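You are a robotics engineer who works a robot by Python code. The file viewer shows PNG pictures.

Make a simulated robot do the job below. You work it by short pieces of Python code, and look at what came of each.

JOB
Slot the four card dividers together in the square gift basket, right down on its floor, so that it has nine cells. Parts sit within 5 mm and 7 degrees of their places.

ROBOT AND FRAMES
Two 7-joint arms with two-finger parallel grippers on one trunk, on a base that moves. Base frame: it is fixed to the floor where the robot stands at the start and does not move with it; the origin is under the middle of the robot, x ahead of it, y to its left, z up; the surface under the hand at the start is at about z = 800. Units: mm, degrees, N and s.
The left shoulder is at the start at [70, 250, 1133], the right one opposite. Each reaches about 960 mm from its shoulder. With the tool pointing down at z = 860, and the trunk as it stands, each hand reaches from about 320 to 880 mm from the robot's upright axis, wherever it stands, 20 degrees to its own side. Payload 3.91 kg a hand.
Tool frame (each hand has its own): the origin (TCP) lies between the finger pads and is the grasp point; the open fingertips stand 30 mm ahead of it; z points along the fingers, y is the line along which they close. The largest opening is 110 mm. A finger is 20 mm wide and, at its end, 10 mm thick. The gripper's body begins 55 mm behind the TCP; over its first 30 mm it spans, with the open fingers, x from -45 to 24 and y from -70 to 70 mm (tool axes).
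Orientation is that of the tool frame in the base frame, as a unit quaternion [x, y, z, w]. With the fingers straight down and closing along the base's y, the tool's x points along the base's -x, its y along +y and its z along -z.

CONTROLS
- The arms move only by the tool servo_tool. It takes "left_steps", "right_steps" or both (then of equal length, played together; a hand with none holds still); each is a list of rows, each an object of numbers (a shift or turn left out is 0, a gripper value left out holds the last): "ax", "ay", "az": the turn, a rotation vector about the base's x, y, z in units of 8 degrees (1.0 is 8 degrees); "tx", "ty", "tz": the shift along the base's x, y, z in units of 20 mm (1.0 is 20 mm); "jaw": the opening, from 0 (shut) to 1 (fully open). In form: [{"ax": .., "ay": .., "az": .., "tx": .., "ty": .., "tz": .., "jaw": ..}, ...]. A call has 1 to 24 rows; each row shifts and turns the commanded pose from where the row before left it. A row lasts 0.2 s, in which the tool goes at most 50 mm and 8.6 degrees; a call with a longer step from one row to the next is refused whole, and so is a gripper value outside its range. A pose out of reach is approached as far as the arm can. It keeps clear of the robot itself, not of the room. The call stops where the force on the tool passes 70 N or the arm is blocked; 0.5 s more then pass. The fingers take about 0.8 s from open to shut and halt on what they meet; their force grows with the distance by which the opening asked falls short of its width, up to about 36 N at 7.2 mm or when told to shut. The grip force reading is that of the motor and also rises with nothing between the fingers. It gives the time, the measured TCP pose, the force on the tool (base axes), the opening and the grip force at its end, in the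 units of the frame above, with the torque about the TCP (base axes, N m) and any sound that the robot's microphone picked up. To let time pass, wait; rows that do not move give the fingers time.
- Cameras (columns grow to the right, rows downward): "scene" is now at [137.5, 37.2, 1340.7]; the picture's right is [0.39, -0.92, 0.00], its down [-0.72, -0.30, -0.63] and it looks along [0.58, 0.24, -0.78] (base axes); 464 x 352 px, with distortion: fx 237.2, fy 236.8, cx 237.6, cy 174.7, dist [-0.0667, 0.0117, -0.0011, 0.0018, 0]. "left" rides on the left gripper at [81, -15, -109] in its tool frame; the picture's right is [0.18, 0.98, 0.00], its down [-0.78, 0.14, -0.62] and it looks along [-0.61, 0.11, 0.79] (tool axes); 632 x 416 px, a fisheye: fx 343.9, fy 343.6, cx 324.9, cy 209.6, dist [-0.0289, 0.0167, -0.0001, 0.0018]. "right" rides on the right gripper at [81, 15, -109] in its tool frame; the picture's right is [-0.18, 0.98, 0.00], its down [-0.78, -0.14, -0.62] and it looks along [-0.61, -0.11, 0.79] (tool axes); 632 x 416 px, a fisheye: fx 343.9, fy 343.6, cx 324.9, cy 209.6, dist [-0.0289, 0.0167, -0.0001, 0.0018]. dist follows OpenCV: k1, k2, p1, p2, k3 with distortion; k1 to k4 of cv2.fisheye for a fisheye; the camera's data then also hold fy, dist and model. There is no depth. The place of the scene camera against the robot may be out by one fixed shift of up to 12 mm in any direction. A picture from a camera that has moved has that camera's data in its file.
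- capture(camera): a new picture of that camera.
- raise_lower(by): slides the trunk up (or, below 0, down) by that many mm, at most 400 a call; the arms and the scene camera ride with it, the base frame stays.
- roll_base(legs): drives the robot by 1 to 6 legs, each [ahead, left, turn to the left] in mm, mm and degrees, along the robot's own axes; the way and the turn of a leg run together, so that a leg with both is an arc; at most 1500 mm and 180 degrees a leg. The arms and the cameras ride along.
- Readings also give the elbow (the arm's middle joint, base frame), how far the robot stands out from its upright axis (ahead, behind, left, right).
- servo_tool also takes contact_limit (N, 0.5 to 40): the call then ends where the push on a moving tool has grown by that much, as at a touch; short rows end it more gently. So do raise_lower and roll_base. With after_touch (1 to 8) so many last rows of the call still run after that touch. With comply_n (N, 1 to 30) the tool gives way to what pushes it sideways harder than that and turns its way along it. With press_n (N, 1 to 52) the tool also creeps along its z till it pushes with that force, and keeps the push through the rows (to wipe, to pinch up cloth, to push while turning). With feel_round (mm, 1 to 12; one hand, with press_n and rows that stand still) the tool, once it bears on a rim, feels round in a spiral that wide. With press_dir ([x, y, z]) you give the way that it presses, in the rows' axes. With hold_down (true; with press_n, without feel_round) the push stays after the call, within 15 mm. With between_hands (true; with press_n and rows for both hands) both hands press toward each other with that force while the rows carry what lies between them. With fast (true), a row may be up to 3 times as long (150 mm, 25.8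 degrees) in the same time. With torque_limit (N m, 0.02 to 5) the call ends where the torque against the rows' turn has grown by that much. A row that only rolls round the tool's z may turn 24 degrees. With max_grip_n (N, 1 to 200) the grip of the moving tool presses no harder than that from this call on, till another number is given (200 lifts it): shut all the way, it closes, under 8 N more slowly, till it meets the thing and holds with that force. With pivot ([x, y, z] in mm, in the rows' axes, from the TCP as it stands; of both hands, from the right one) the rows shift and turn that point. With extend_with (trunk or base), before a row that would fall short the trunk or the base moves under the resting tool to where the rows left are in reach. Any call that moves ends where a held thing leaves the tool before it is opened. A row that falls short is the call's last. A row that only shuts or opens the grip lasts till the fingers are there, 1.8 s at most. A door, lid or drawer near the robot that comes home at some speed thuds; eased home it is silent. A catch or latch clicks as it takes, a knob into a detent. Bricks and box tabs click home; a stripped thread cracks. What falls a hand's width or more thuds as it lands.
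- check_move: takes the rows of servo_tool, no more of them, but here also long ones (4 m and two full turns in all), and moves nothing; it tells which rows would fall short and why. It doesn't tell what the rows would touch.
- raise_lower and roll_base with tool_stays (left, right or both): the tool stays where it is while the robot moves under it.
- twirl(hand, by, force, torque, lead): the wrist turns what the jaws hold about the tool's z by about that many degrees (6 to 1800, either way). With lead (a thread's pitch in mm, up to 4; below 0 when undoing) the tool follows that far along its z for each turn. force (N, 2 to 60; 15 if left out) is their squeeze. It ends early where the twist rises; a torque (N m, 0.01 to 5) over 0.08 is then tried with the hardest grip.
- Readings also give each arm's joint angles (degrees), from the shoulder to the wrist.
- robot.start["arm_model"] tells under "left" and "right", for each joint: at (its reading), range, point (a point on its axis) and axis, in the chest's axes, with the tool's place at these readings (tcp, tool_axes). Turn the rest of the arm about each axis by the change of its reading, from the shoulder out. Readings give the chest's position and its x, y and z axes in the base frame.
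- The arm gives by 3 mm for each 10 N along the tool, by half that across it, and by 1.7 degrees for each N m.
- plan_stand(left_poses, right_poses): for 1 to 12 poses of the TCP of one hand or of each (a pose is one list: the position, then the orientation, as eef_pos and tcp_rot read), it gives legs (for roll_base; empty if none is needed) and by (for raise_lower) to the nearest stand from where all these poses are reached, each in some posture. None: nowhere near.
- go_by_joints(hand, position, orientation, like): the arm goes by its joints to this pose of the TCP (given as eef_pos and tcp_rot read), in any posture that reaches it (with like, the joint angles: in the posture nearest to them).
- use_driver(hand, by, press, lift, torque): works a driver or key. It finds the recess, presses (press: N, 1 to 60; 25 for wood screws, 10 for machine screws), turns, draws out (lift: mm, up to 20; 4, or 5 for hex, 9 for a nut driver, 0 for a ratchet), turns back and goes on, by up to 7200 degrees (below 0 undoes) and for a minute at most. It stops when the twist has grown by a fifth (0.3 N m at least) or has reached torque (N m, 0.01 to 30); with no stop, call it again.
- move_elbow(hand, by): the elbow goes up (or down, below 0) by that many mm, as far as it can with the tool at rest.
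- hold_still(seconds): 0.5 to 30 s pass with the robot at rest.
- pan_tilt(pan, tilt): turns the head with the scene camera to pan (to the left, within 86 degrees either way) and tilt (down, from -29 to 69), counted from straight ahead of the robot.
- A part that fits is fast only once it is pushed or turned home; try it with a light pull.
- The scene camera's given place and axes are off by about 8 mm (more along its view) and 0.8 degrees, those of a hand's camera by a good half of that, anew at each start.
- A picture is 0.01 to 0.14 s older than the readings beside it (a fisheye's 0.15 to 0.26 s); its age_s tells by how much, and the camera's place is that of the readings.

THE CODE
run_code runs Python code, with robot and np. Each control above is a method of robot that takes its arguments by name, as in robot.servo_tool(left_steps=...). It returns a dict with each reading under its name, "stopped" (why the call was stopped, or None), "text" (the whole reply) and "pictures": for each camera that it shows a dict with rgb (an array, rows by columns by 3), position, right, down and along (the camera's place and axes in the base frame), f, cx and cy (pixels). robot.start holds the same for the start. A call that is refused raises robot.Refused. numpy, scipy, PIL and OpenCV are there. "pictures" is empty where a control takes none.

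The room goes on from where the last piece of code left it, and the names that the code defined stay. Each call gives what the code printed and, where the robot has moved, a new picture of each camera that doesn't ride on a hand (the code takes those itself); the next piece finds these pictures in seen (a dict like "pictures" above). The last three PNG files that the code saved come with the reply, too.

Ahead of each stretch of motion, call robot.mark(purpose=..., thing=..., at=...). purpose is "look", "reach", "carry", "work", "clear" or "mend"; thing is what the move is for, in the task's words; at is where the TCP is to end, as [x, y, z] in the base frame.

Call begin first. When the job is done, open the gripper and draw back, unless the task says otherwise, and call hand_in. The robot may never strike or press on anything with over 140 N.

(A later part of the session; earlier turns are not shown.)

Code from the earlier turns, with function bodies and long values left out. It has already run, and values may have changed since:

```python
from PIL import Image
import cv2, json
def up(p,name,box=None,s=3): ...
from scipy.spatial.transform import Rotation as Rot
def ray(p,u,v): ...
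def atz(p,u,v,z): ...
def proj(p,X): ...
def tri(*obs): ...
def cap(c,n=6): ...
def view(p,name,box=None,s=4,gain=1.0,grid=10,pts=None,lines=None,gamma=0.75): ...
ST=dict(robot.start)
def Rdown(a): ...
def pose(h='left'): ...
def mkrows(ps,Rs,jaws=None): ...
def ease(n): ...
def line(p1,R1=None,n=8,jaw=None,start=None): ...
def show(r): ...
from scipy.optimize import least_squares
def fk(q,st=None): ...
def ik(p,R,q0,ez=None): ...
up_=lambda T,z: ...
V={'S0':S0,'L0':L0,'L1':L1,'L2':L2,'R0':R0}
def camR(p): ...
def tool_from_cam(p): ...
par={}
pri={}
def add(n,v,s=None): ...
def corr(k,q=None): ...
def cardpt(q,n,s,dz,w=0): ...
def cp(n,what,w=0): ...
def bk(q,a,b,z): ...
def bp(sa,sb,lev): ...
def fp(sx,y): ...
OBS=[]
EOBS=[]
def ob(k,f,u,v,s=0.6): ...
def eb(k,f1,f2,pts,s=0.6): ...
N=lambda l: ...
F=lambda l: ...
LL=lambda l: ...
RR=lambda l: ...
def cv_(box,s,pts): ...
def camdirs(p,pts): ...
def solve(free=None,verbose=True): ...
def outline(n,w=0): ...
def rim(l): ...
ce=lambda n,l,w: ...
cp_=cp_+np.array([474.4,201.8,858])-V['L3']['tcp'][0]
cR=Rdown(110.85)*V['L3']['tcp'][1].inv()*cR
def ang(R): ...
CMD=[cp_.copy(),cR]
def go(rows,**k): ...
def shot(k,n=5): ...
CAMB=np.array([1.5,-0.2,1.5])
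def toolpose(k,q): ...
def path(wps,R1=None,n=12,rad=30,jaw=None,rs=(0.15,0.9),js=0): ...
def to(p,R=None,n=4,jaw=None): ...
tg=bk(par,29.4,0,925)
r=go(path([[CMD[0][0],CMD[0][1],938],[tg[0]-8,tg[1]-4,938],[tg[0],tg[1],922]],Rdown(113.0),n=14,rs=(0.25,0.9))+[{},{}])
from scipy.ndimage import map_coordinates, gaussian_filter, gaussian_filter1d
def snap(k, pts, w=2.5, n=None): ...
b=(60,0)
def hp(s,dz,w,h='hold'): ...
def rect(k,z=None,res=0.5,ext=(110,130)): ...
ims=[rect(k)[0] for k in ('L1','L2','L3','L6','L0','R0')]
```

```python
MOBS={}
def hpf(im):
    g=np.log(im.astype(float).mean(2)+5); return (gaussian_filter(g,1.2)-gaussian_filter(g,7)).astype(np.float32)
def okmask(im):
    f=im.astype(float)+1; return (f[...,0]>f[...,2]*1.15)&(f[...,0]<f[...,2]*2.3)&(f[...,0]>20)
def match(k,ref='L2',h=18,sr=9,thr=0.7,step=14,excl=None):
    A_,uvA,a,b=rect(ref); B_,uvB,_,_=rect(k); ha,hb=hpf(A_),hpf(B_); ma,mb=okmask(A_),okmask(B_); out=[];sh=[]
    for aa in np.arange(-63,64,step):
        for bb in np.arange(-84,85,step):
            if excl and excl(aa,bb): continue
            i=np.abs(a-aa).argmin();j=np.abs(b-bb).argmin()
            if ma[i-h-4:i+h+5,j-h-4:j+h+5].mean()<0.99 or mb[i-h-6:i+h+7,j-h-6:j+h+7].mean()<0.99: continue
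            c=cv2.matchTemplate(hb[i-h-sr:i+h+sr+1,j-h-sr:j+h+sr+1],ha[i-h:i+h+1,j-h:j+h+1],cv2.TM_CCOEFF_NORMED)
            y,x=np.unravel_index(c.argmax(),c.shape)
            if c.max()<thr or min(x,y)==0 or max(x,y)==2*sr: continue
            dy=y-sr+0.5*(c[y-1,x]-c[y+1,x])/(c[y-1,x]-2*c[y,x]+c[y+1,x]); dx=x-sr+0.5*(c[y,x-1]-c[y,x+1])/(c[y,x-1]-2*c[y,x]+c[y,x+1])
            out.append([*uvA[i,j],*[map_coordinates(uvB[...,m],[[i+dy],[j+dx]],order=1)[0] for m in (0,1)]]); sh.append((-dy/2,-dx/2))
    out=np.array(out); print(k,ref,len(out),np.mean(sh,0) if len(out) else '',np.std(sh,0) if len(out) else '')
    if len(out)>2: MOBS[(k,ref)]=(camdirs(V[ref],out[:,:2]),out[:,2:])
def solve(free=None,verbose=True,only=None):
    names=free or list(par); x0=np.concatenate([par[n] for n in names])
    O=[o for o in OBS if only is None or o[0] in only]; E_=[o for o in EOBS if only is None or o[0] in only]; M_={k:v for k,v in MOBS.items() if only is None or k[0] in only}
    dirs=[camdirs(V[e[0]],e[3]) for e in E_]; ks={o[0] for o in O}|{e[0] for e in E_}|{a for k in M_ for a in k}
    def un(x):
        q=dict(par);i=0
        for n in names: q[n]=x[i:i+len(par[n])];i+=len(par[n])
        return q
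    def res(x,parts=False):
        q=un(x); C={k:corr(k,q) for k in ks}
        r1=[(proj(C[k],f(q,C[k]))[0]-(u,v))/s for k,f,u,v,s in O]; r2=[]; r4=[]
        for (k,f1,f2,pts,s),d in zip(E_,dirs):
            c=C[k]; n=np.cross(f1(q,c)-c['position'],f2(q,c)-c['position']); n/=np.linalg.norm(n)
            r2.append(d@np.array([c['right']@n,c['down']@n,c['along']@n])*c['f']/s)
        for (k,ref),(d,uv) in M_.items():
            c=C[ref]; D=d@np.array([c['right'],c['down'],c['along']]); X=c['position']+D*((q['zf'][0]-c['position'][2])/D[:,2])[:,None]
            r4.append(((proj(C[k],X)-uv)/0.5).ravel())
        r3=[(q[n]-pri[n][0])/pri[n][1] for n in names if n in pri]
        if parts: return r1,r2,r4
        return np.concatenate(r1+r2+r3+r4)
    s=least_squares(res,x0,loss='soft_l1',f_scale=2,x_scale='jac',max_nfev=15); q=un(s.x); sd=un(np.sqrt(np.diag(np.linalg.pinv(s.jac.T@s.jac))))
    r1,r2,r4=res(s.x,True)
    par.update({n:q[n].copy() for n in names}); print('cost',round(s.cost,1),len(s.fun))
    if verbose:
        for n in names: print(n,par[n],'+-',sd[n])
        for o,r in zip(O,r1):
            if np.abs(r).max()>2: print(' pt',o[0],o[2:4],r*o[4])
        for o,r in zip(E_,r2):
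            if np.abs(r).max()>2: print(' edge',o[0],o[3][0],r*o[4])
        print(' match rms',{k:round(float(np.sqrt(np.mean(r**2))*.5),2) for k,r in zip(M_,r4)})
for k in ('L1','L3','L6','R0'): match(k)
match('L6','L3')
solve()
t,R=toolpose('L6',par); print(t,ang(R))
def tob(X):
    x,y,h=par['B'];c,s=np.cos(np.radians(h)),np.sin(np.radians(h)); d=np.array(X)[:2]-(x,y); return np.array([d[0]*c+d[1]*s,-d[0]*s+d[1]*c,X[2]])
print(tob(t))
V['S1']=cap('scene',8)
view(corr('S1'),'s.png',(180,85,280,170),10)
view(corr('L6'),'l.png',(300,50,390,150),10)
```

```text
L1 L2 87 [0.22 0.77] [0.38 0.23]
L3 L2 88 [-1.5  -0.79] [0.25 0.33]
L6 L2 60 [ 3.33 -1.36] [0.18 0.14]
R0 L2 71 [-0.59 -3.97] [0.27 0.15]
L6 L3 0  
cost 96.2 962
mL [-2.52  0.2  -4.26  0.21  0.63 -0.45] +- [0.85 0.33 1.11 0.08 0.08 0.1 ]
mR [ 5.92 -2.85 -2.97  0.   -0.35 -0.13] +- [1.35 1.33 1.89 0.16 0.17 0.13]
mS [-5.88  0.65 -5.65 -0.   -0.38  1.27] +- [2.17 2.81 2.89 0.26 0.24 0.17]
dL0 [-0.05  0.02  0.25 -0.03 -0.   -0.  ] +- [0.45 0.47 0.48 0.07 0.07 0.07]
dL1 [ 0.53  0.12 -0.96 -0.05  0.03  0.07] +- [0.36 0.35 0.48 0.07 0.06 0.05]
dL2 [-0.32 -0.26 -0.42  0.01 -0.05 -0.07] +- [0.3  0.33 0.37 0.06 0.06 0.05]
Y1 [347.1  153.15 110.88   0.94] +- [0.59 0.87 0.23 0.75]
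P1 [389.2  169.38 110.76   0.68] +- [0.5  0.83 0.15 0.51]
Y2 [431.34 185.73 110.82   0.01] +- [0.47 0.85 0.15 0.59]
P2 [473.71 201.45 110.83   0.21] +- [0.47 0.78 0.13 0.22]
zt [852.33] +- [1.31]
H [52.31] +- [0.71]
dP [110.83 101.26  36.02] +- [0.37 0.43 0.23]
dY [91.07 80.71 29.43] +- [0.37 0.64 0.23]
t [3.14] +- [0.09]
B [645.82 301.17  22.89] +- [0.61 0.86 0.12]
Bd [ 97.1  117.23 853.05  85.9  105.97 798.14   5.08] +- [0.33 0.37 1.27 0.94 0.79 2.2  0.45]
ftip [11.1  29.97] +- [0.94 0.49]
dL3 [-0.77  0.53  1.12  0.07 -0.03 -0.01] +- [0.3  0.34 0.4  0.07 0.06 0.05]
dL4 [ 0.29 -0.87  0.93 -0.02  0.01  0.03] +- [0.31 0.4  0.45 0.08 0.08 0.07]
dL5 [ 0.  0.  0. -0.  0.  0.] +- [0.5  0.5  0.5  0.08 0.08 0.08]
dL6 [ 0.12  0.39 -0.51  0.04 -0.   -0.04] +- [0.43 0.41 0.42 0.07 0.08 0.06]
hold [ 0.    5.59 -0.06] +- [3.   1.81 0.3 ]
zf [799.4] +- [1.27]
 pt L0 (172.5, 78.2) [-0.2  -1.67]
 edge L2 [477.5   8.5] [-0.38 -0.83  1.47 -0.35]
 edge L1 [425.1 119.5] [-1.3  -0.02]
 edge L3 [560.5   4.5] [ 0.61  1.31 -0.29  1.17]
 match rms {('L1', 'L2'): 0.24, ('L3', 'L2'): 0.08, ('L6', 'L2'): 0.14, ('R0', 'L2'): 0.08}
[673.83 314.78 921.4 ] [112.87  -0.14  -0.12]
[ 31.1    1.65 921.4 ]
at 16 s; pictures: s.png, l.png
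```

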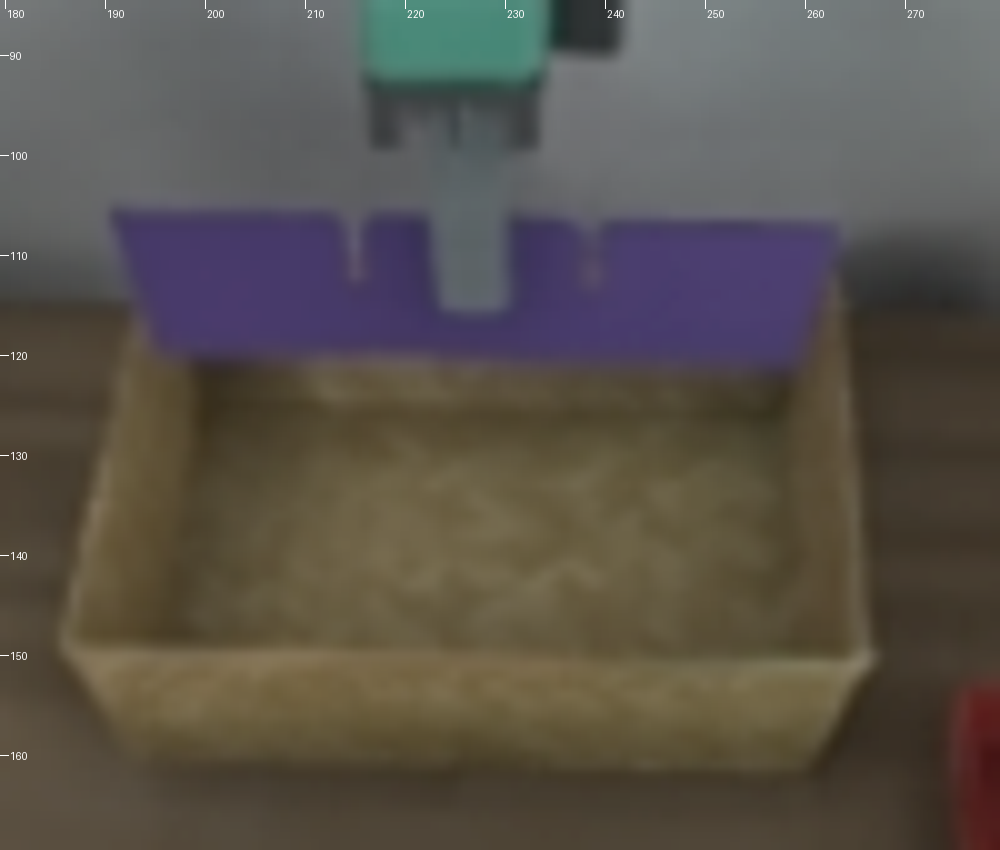

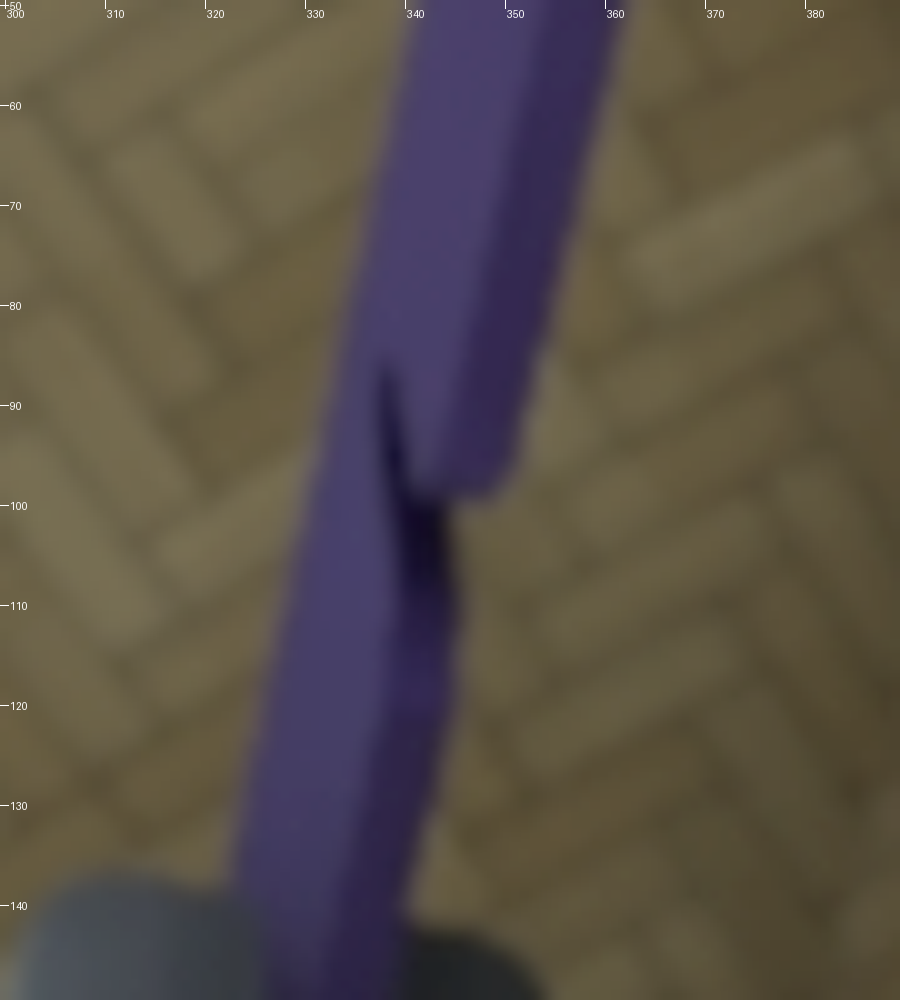

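```python
def hs(k,what,n='P',h='hold',w=0):
    def f(q,c):
        d=q['d'+n];sg=1 if what[1]=='L' else -1
        s,dz={'T':(d[0],0),'B':(d[1],1),'S':(d[2],0),'M':(d[2],.5),'U':(d[2],1)}[what[0]]
        return hp(sg*s,dz,w,h)(q,{'tool':toolpose(k,q)})
    return f
for wh,u,v in [('TL',190.3,105.5),('TR',263.7,106.8),('BL',195,120.0),('BR',259,121.3),('ML',215.1,113.3),('MR',238.6,113.7)]: ob('S1',hs('L6',wh),u,v,.4)
solve(verbose=False)
t4,R4=toolpose('L4',par); print('card in tool at L4',R4.inv().apply(cardpt(par,'P2',0,0)-t4),'hold',par['hold'])
t,R=toolpose('L6',par); print(tob(t),ang(R),par['B'],par['Bd'],par['dP'],par['dY'],par['H'],par['zf'],par['zt'])
cx=0.5*(par['hold'][0]+R4.inv().apply(cardpt(par,'P2',0,0)-t4)[0])
d=bk(par,par['dY'][2],-cx,0)-t; d[2]=0; print('shift',d)
assert np.linalg.norm(d)<5
p=CMD[0]+d
r=go(path([[p[0],p[1],900],[p[0],p[1],867]],n=6,rad=10)+[{},{}])
shot('L7',4); match('L7','L6'); match('L7','L2'); solve(['dL7'],only=['L7'])
t,R=toolpose('L7',par); print(tob(t),ang(R))
view(corr('L7'),'l.png',None,2,grid=20,lines=[rim('o'),rim('i')])
```

```text
cost 98.3 974
card in tool at L4 [ 0.17 -0.21  7.1 ] hold [ 0.39  6.39 -0.16]
[ 31.18   1.59 921.41] [112.87  -0.15  -0.11] [645.7  301.21  22.9 ] [ 97.07 117.19 853.3   85.91 105.96 798.44   5.05] [110.78 101.23  36.02] [91.04 80.56 29.44] [52.63] [799.65] [852.58]
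shift [-0.88 -2.4   0.  ]
stop None | t 17.4 pos [672.8 313.2 866.6] head 112.84 zaxis(deg) [-0.19 -0.29] F [0.2, -0.7, -0.2] M [0.03, 0.01, -0.01] w 2.1 gf 22.1
   cmd [672.11 311.43 867.  ] [113.   0.  -0.] meanF [-0.35, -0.1, -0.18] []
L7 cam-implied [675.05 312.9  866.12] [112.8   -0.29  -0.12]
L7 L6 56 [-0.9  -0.49] [0.12 0.23]
L7 L2 45 [-0.88 -0.49] [0.18 0.16]
cost 12.1 208
dL7 [ 0.61  0.4  -0.66  0.02 -0.04 -0.04] +- [0.1  0.09 0.14 0.06 0.07 0.03]
 match rms {('L7', 'L6'): 0.18, ('L7', 'L2'): 0.14}
[ 30.13   0.05 865.42] [112.84  -0.13  -0.12]
at 17 s; pictures: scene, l.png
```

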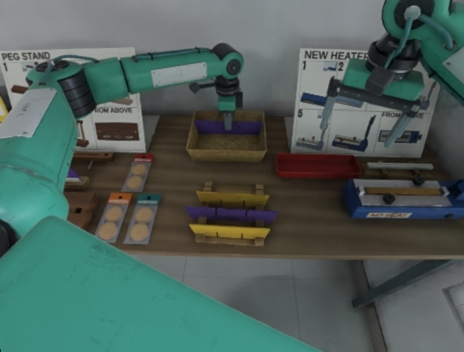

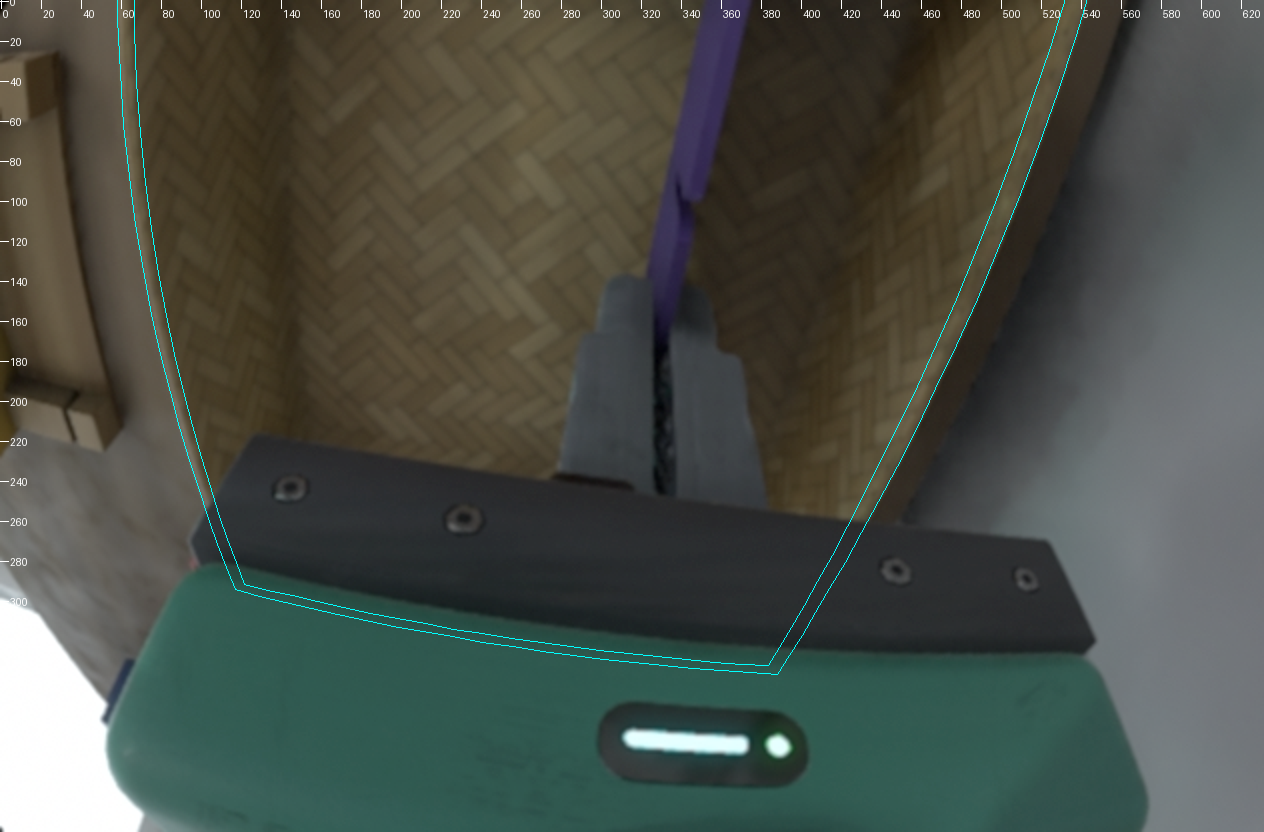

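```python
d=bk(par,-0.6,-0.3,0)-bk(par,0,0,0)
c0=CMD[0].copy()
rows=[dict(tx=float(d[0]/20),ty=float(d[1]/20),tz=-1.5/20),dict(tz=-1/20)]+[dict(tz=-0.6/20)]*16
r=go(rows,contact_limit=2.0); print(r['text'])
V['L8']=None; p=shot('L8',4); del p['cmd']; add('dL8',np.zeros(6),[1,1,1,.15,.15,.15])
match('L8','L7'); solve(['dL8'],only=['L8'])
t,R=toolpose('L8',par); print(tob(t),ang(R))
V['S2']=cap('scene',6)
view(corr('S2'),'s.png',(180,95,280,170),10)
view(corr('L8'),'l.png',None,2,grid=20)
```

```text
stop stopped in row 13 (left hand): the force on the tool changed by as much as was asked; the commanded pose now lies on the row's line, as far along as the tool got | t 20.5 pos [671.2 312.  859.5] head 112.68 zaxis(deg) [-0.16 -0.45] F [0.7, -1.0, 0.3] M [-0.06, 0.01, -0.04] w 2.1 gf 21.9
   cmd [671.67 310.92 854.9 ] [113.   0.  -0.] meanF None []
clock: 20.5
left_eef_pos: [671.2, 312.0, 859.5]
left_tcp_rot: [0.554, 0.832, -0.004, 0.001]
left_contact_force: [0.7, -1.0, 0.3]
left_moment: [-0.06, 0.01, -0.04]
left_gripper_width: 2.1
left_finger_force: 21.9
left_joint angles: [82.0, 45.1, -89.2, 82.3, 85.2, -84.1, -29.9]
left_elbow: [361.3, 517.9, 1090.5]
right_eef_pos: [539.9, -25.4, 1065.3]
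right_tcp_rot: [0.001, 1.0, -0.001, -0.001]
right_contact_force: [-0.6, 0.3, 0.7]
right_moment: [-0.01, -0.03, -0.02]
right_gripper_width: 110.0
right_finger_force: 0.1
right_joint angles: [84.8, 17.6, -64.4, 99.0, -91.5, 114.6, -100.1]
right_elbow: [457.0, -355.1, 1107.4]
left joints allow a turn about the tool's z of: [140.0, -200.0]
trunk travel left (down, up): [-567.0, 373.0]
robot x, y, heading: [1.7, -0.8, -0.3]
stands out: [733.0, 290.0, 594.0, 428.0]
chest position: [4.9, 0.6, 1131.8]
chest axes: [[1.0, 0.0, -0.0044], [0.0, 1.0, -0.0009], [0.0044, 0.0009, 1.0]]
head pan, tilt: [22.9, 51.0]
stopped in row 13 (left hand): the force on the tool changed by as much as was asked; the commanded pose now lies on the row's line, as far along as the tool got
L8 cam-implied [673.67 311.67 860.55] [112.82  -0.19  -0.42]
L8 L7 56 [-1.26 -0.2 ] [0.28 0.29]
cost 3.4 118
dL8 [ 0.95  0.   -1.11  0.04 -0.09  0.02] +- [0.15 0.11 0.18 0.09 0.12 0.05]
 match rms {('L8', 'L7'): 0.1}
[ 29.    -0.6  858.16] [112.77  -0.08  -0.39]
at 21 s; pictures: scene, s.png, l.png
```

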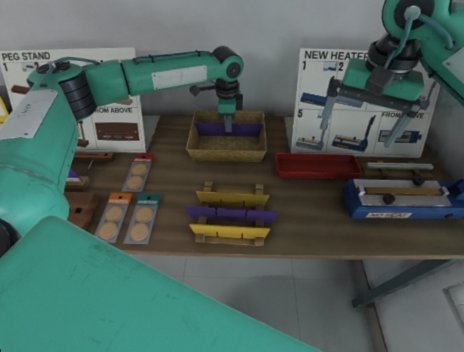

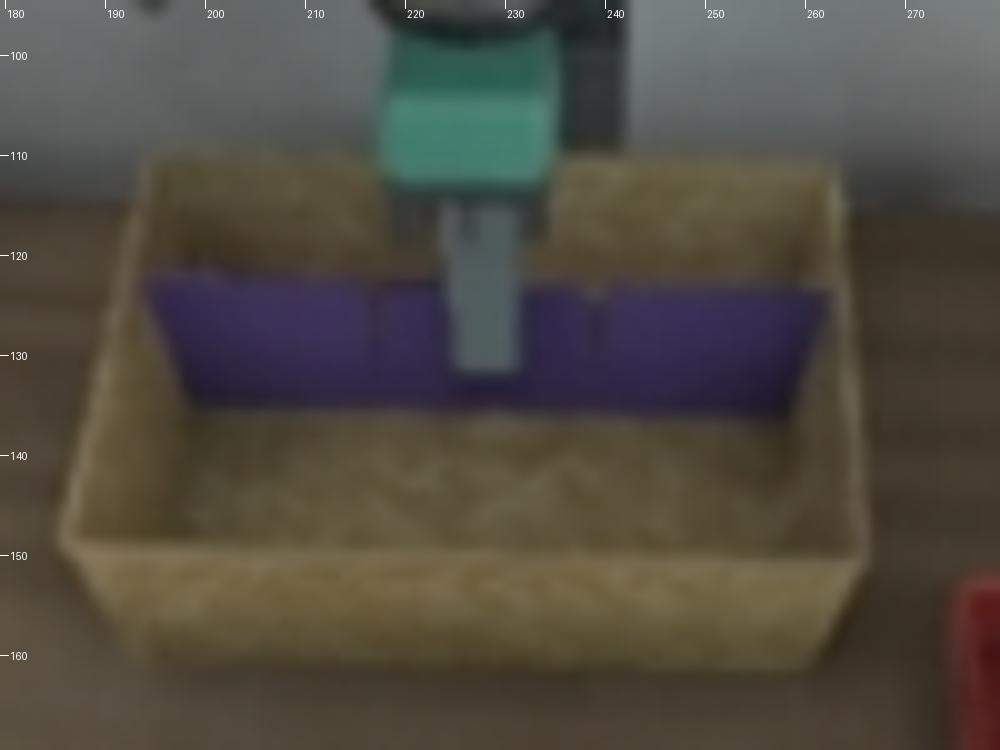

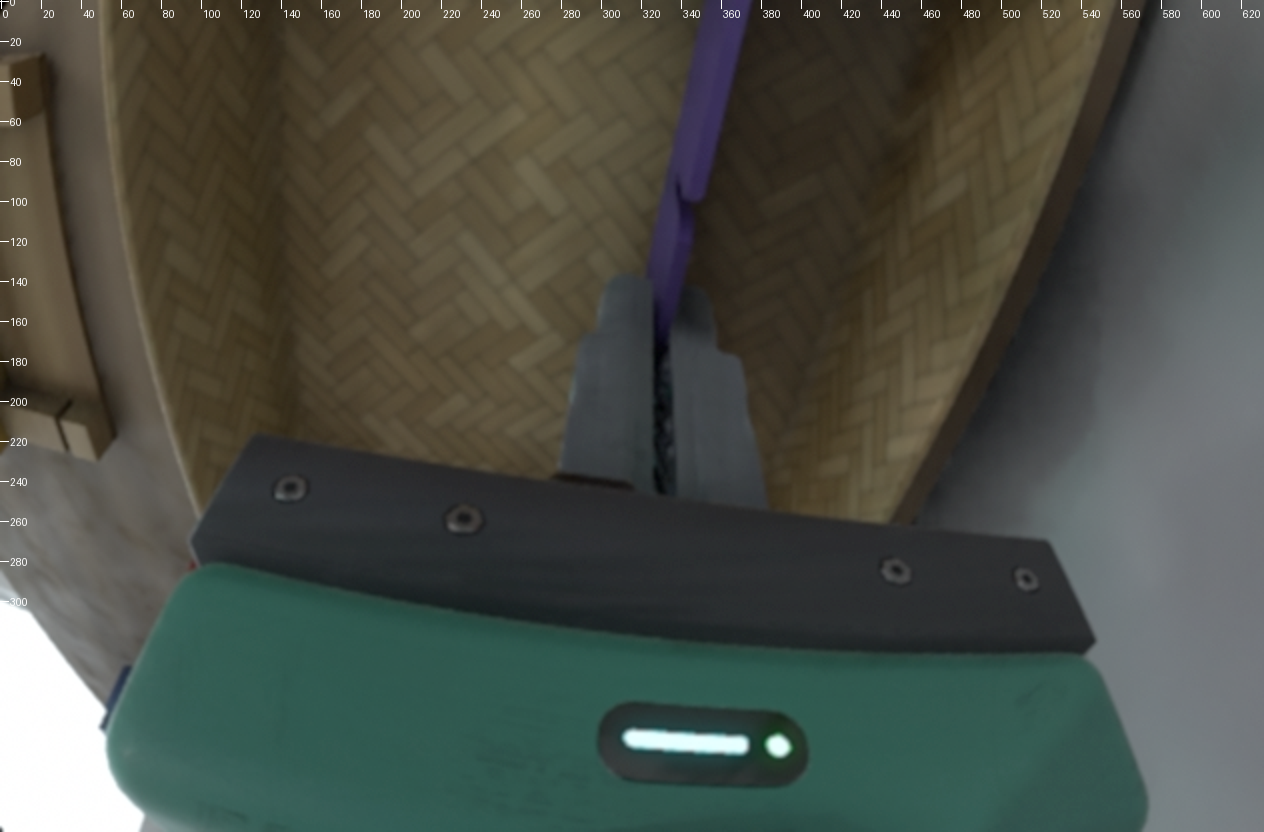

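```python
CMD[0][2]=859.5
r=go([dict(tz=-1.0/20),{},{},{}])
```

```text
stop None | t 21.4 pos [671.4 311.9 859.5] head 112.75 zaxis(deg) [-0.16 -0.44] F [0.0, 0.0, 2.1] M [-0.09, -0.01, -0.05] w 2.1 gf 21.8
   cmd [671.67 310.92 858.5 ] [113.   0.  -0.] meanF [-1.0, 0.72, 2.56] []
at 21 s; pictures: scene
```

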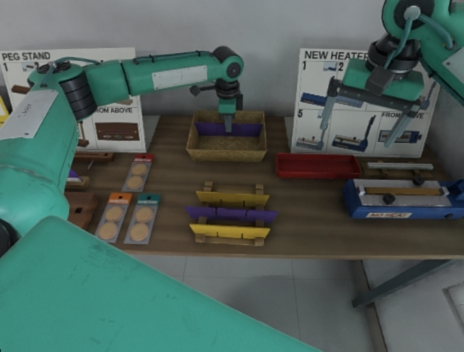

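```python
robot.mark(purpose='clear',thing='first purple card divider',at=[672,311,915])
r=go([dict(jaw=6.0/110),{},{},dict(jaw=13/110),{}])
p=shot('L9',4); match('L9','L7'); solve(['dL9'],only=['L9'])
t,R=toolpose('L9',par); print(tob(t),ang(R))
c=bk(par,29,0,0); add('PF',[c[0],c[1],112.8,0,852],[5,5,3,1.5,2])
view(corr('L9'),'l.png',(240,0,440,260),5,grid=10)
```

```text
stop None | t 22.8 pos [671.4 309.3 858. ] head 113.0 zaxis(deg) [-0.16 -0.03] F [0.4, 0.5, -0.2] M [0.0, 0.0, -0.02] w 13.4 gf 0.0
   cmd [671.67 310.92 858.5 ] [113.   0.  -0.] meanF [-0.09, 0.19, 0.17] []
L9 cam-implied [673.13 311.15 858.89] [113.    -0.22   0.03]
L9 L7 49 [-2.1  -1.28] [0.31 0.25]
cost 11.1 104
dL9 [ 1.29  1.36 -1.14  0.03 -0.05  0.06] +- [0.1  0.1  0.18 0.07 0.08 0.04]
 match rms {('L9', 'L7'): 0.13}
[ 29.18  -0.73 856.82] [113.06  -0.08   0.03]
at 23 s; pictures: scene, l.png
```

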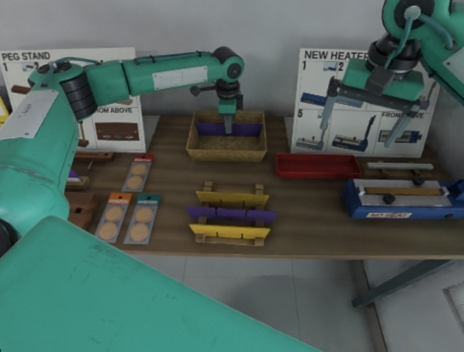

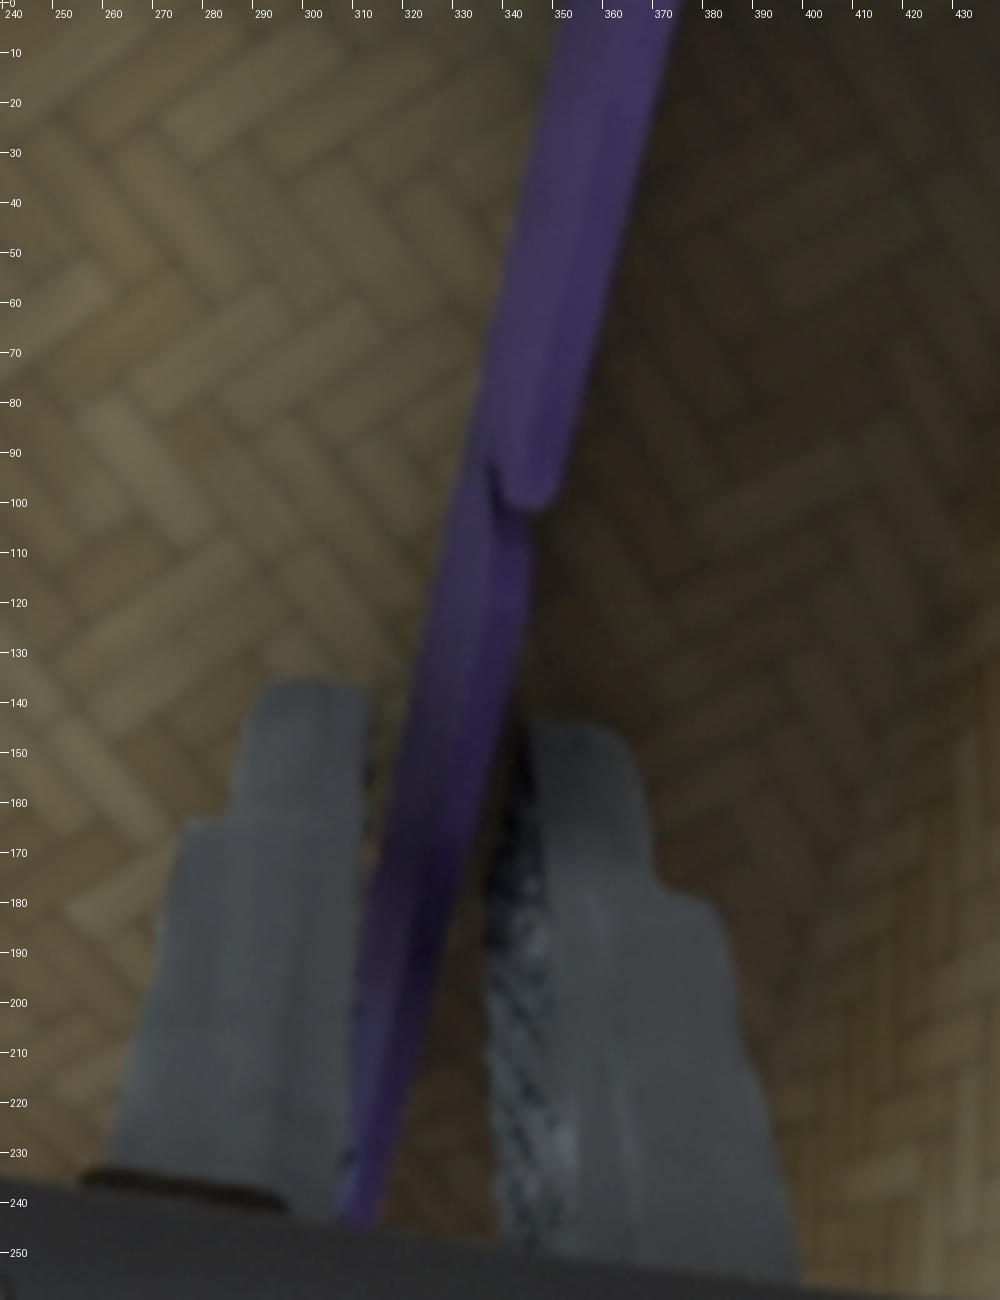

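```python
b=(240,0)
eb('L9',*ce('PF','T',1),snap('L9',cv_(b,5,[(676,25),(620,250),(568,460),(522,660),(470,860),(385,1190)])),.4)
eb('L9',*ce('PF','B',-1),snap('L9',cv_(b,5,[(556,25),(506,250),(461,460),(418,660),(378,850)])),.4)
robot.mark(purpose='reach',thing='second purple card divider',at=[389,170,858])
g=np.array([389.5,170.5,858.5])
r=go(path([[CMD[0][0],CMD[0][1],925],[g[0],g[1],925],g],Rdown(110.85),n=17,rad=30,jaw=0.2,rs=(0.2,0.8))+[{}])
shot('L10',4)
view(corr('L10'),'l.png',None,2,grid=20,lines=[outline(n,1) for n in ('Y1','P1','Y2')]+[rim('o'),rim('i'),outline('PF')])
view(corr('L10'),'l1.png',(180,0,500,260),4,grid=10)
```

```text
stop None | t 26.7 pos [387.6 171.4 859.5] head 110.94 zaxis(deg) [0. 0.] F [1.0, 0.0, 0.8] M [-0.01, 0.02, 0.02] w 22.2 gf 0.1
   cmd [389.5 170.5 858.5] [110.85  -0.    -0.  ] meanF None []
L10 cam-implied [388.99 171.38 860.15] [110.81   0.05  -0.17]
at 27 s; pictures: scene, l.png, l1.png
```

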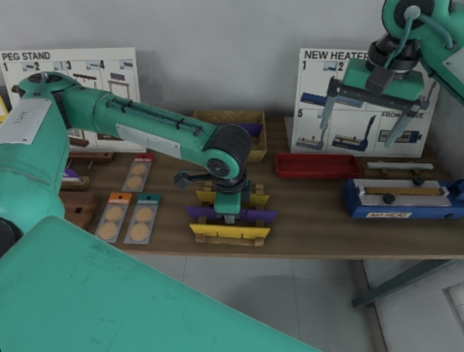

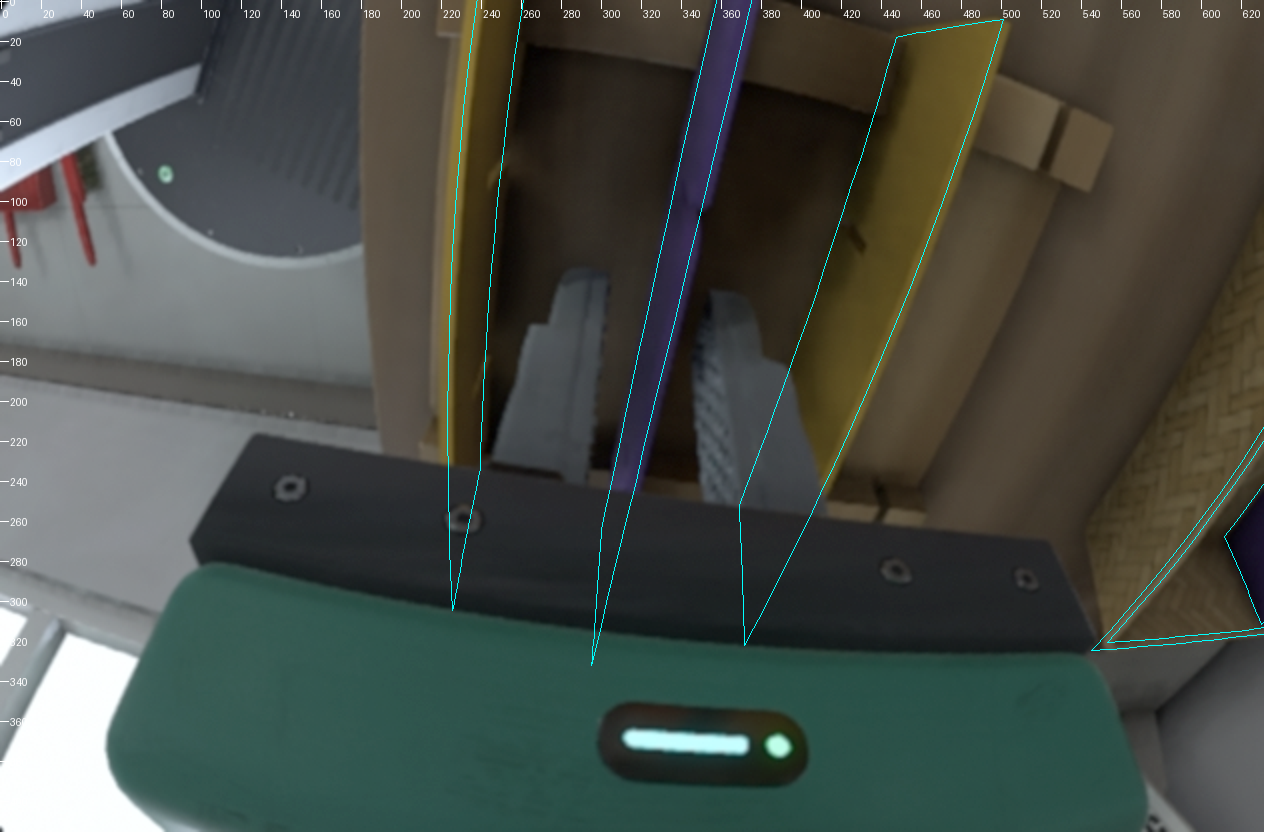

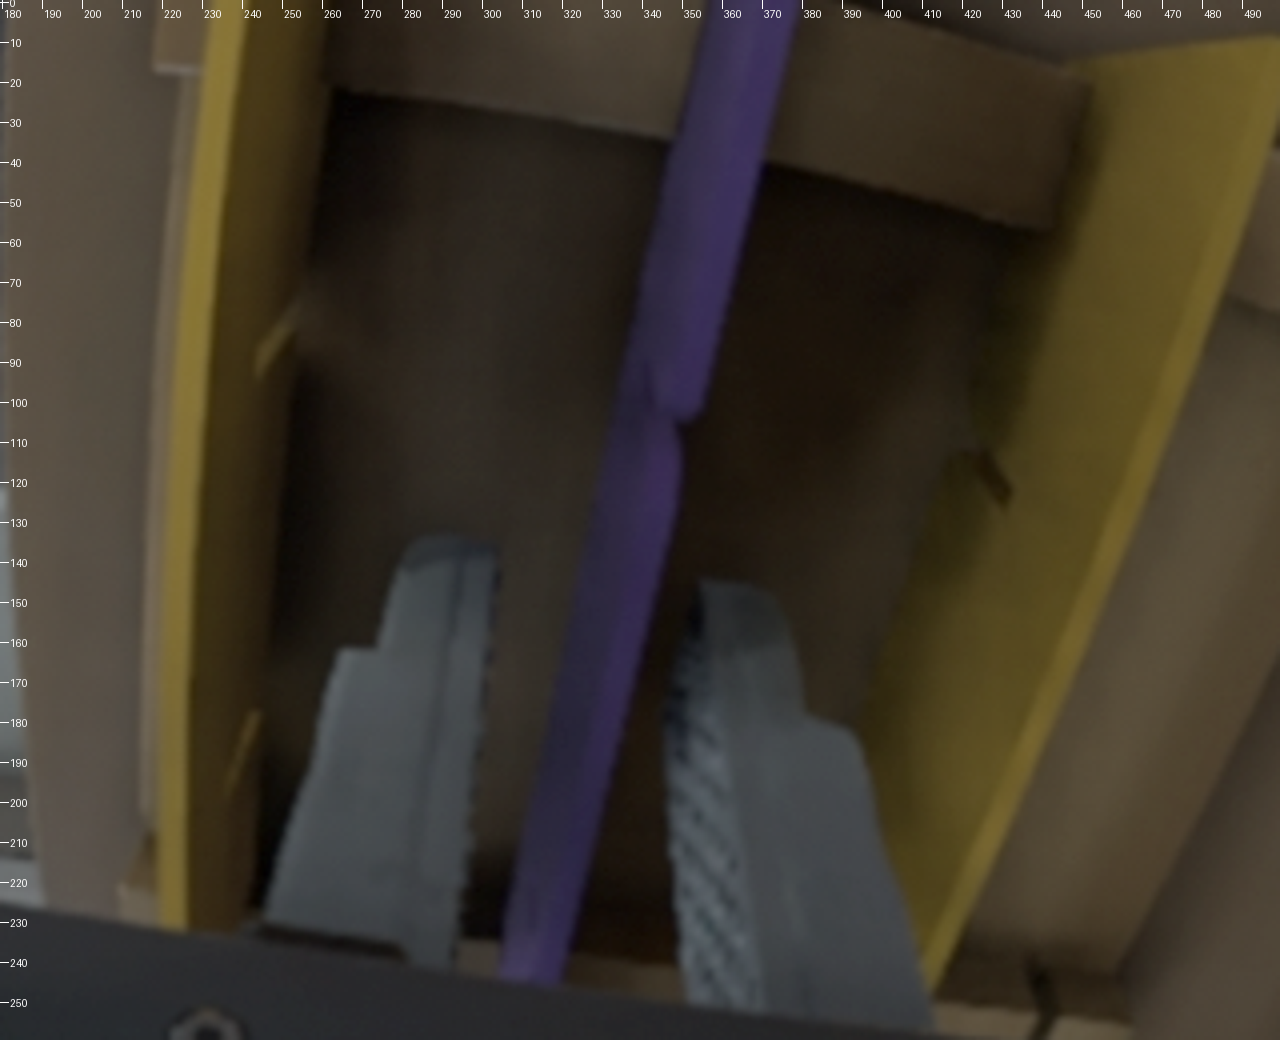

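```python
b=(180,0)
eb('L10',*ce('P1','T',1),snap('L10',cv_(b,4,[(795,20),(755,200),(712,370),(640,640),(568,950)])))
eb('L10',*ce('P1','B',-1),snap('L10',cv_(b,4,[(665,170),(590,510),(512,900)])))
eb('L10',*ce('Y1','T',1),snap('L10',cv_(b,4,[(243,20),(214,300),(195,600),(187,900)])))
eb('L10',*ce('Y1','T',-1),snap('L10',cv_(b,4,[(205,30),(182,300),(165,600),(159,870)])))
eb('L10',*ce('Y2','T',1),snap('L10',cv_(b,4,[(1255,200),(1170,440),(1060,710),(950,955)])))
ob('L10',cp('Y2','ML',-1),432,124,1); ob('L10',cp('Y1','ML',1),243.7,91,1); ob('L10',cp('Y1','MR',1),236.3,197.5,1.3)
r=go([dict(tx=1.65/20,ty=-1.0/20,jaw=0.1),dict(jaw=0)],max_grip_n=20)
assert 1<r['left_gripper_width']<4
tg=bk(par,-29.6,0,0)-np.array([1.2,1.0,0])
robot.mark(purpose='carry',thing='second purple card divider',at=[float(tg[0]),float(tg[1]),858])
r=go(path([[CMD[0][0],CMD[0][1],938],[tg[0]-8,tg[1]-4,938],[tg[0],tg[1],922]],Rdown(113.0),n=15,rs=(0.25,0.9))+[{}])
shot('L11'); V['S3']=cap('scene',6)
view(corr('L11'),'l.png',(100,0,560,280),3,grid=20)
view(corr('S3'),'s.png',(180,85,280,170),10)
view(corr('L11'),'l1.png',(300,40,460,170),8)
```

```text
stop None | t 27.7 pos [390.6 169.7 858.6] head 110.94 zaxis(deg) [-0.38 -0.15] F [-0.4, -0.5, 0.6] M [0.01, 0.0, 0.01] w 2.2 gf 20.4
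   cmd [391.15 169.5  858.5 ] [110.85  -0.    -0.  ] meanF None []
stop None | t 31.3 pos [616.6 289.1 921.1] head 112.75 zaxis(deg) [-0.32 -0.48] F [-0.5, -0.3, -0.5] M [-0.01, -0.02, -0.03] w 2.2 gf 20.3
   cmd [617.23 288.69 922.  ] [113.   0.   0.] meanF None []
L11 cam-implied [617.29 290.03 921.5 ] [112.71  -0.27  -0.34]
at 31 s; pictures: scene, l.png, s.png, l1.png
```

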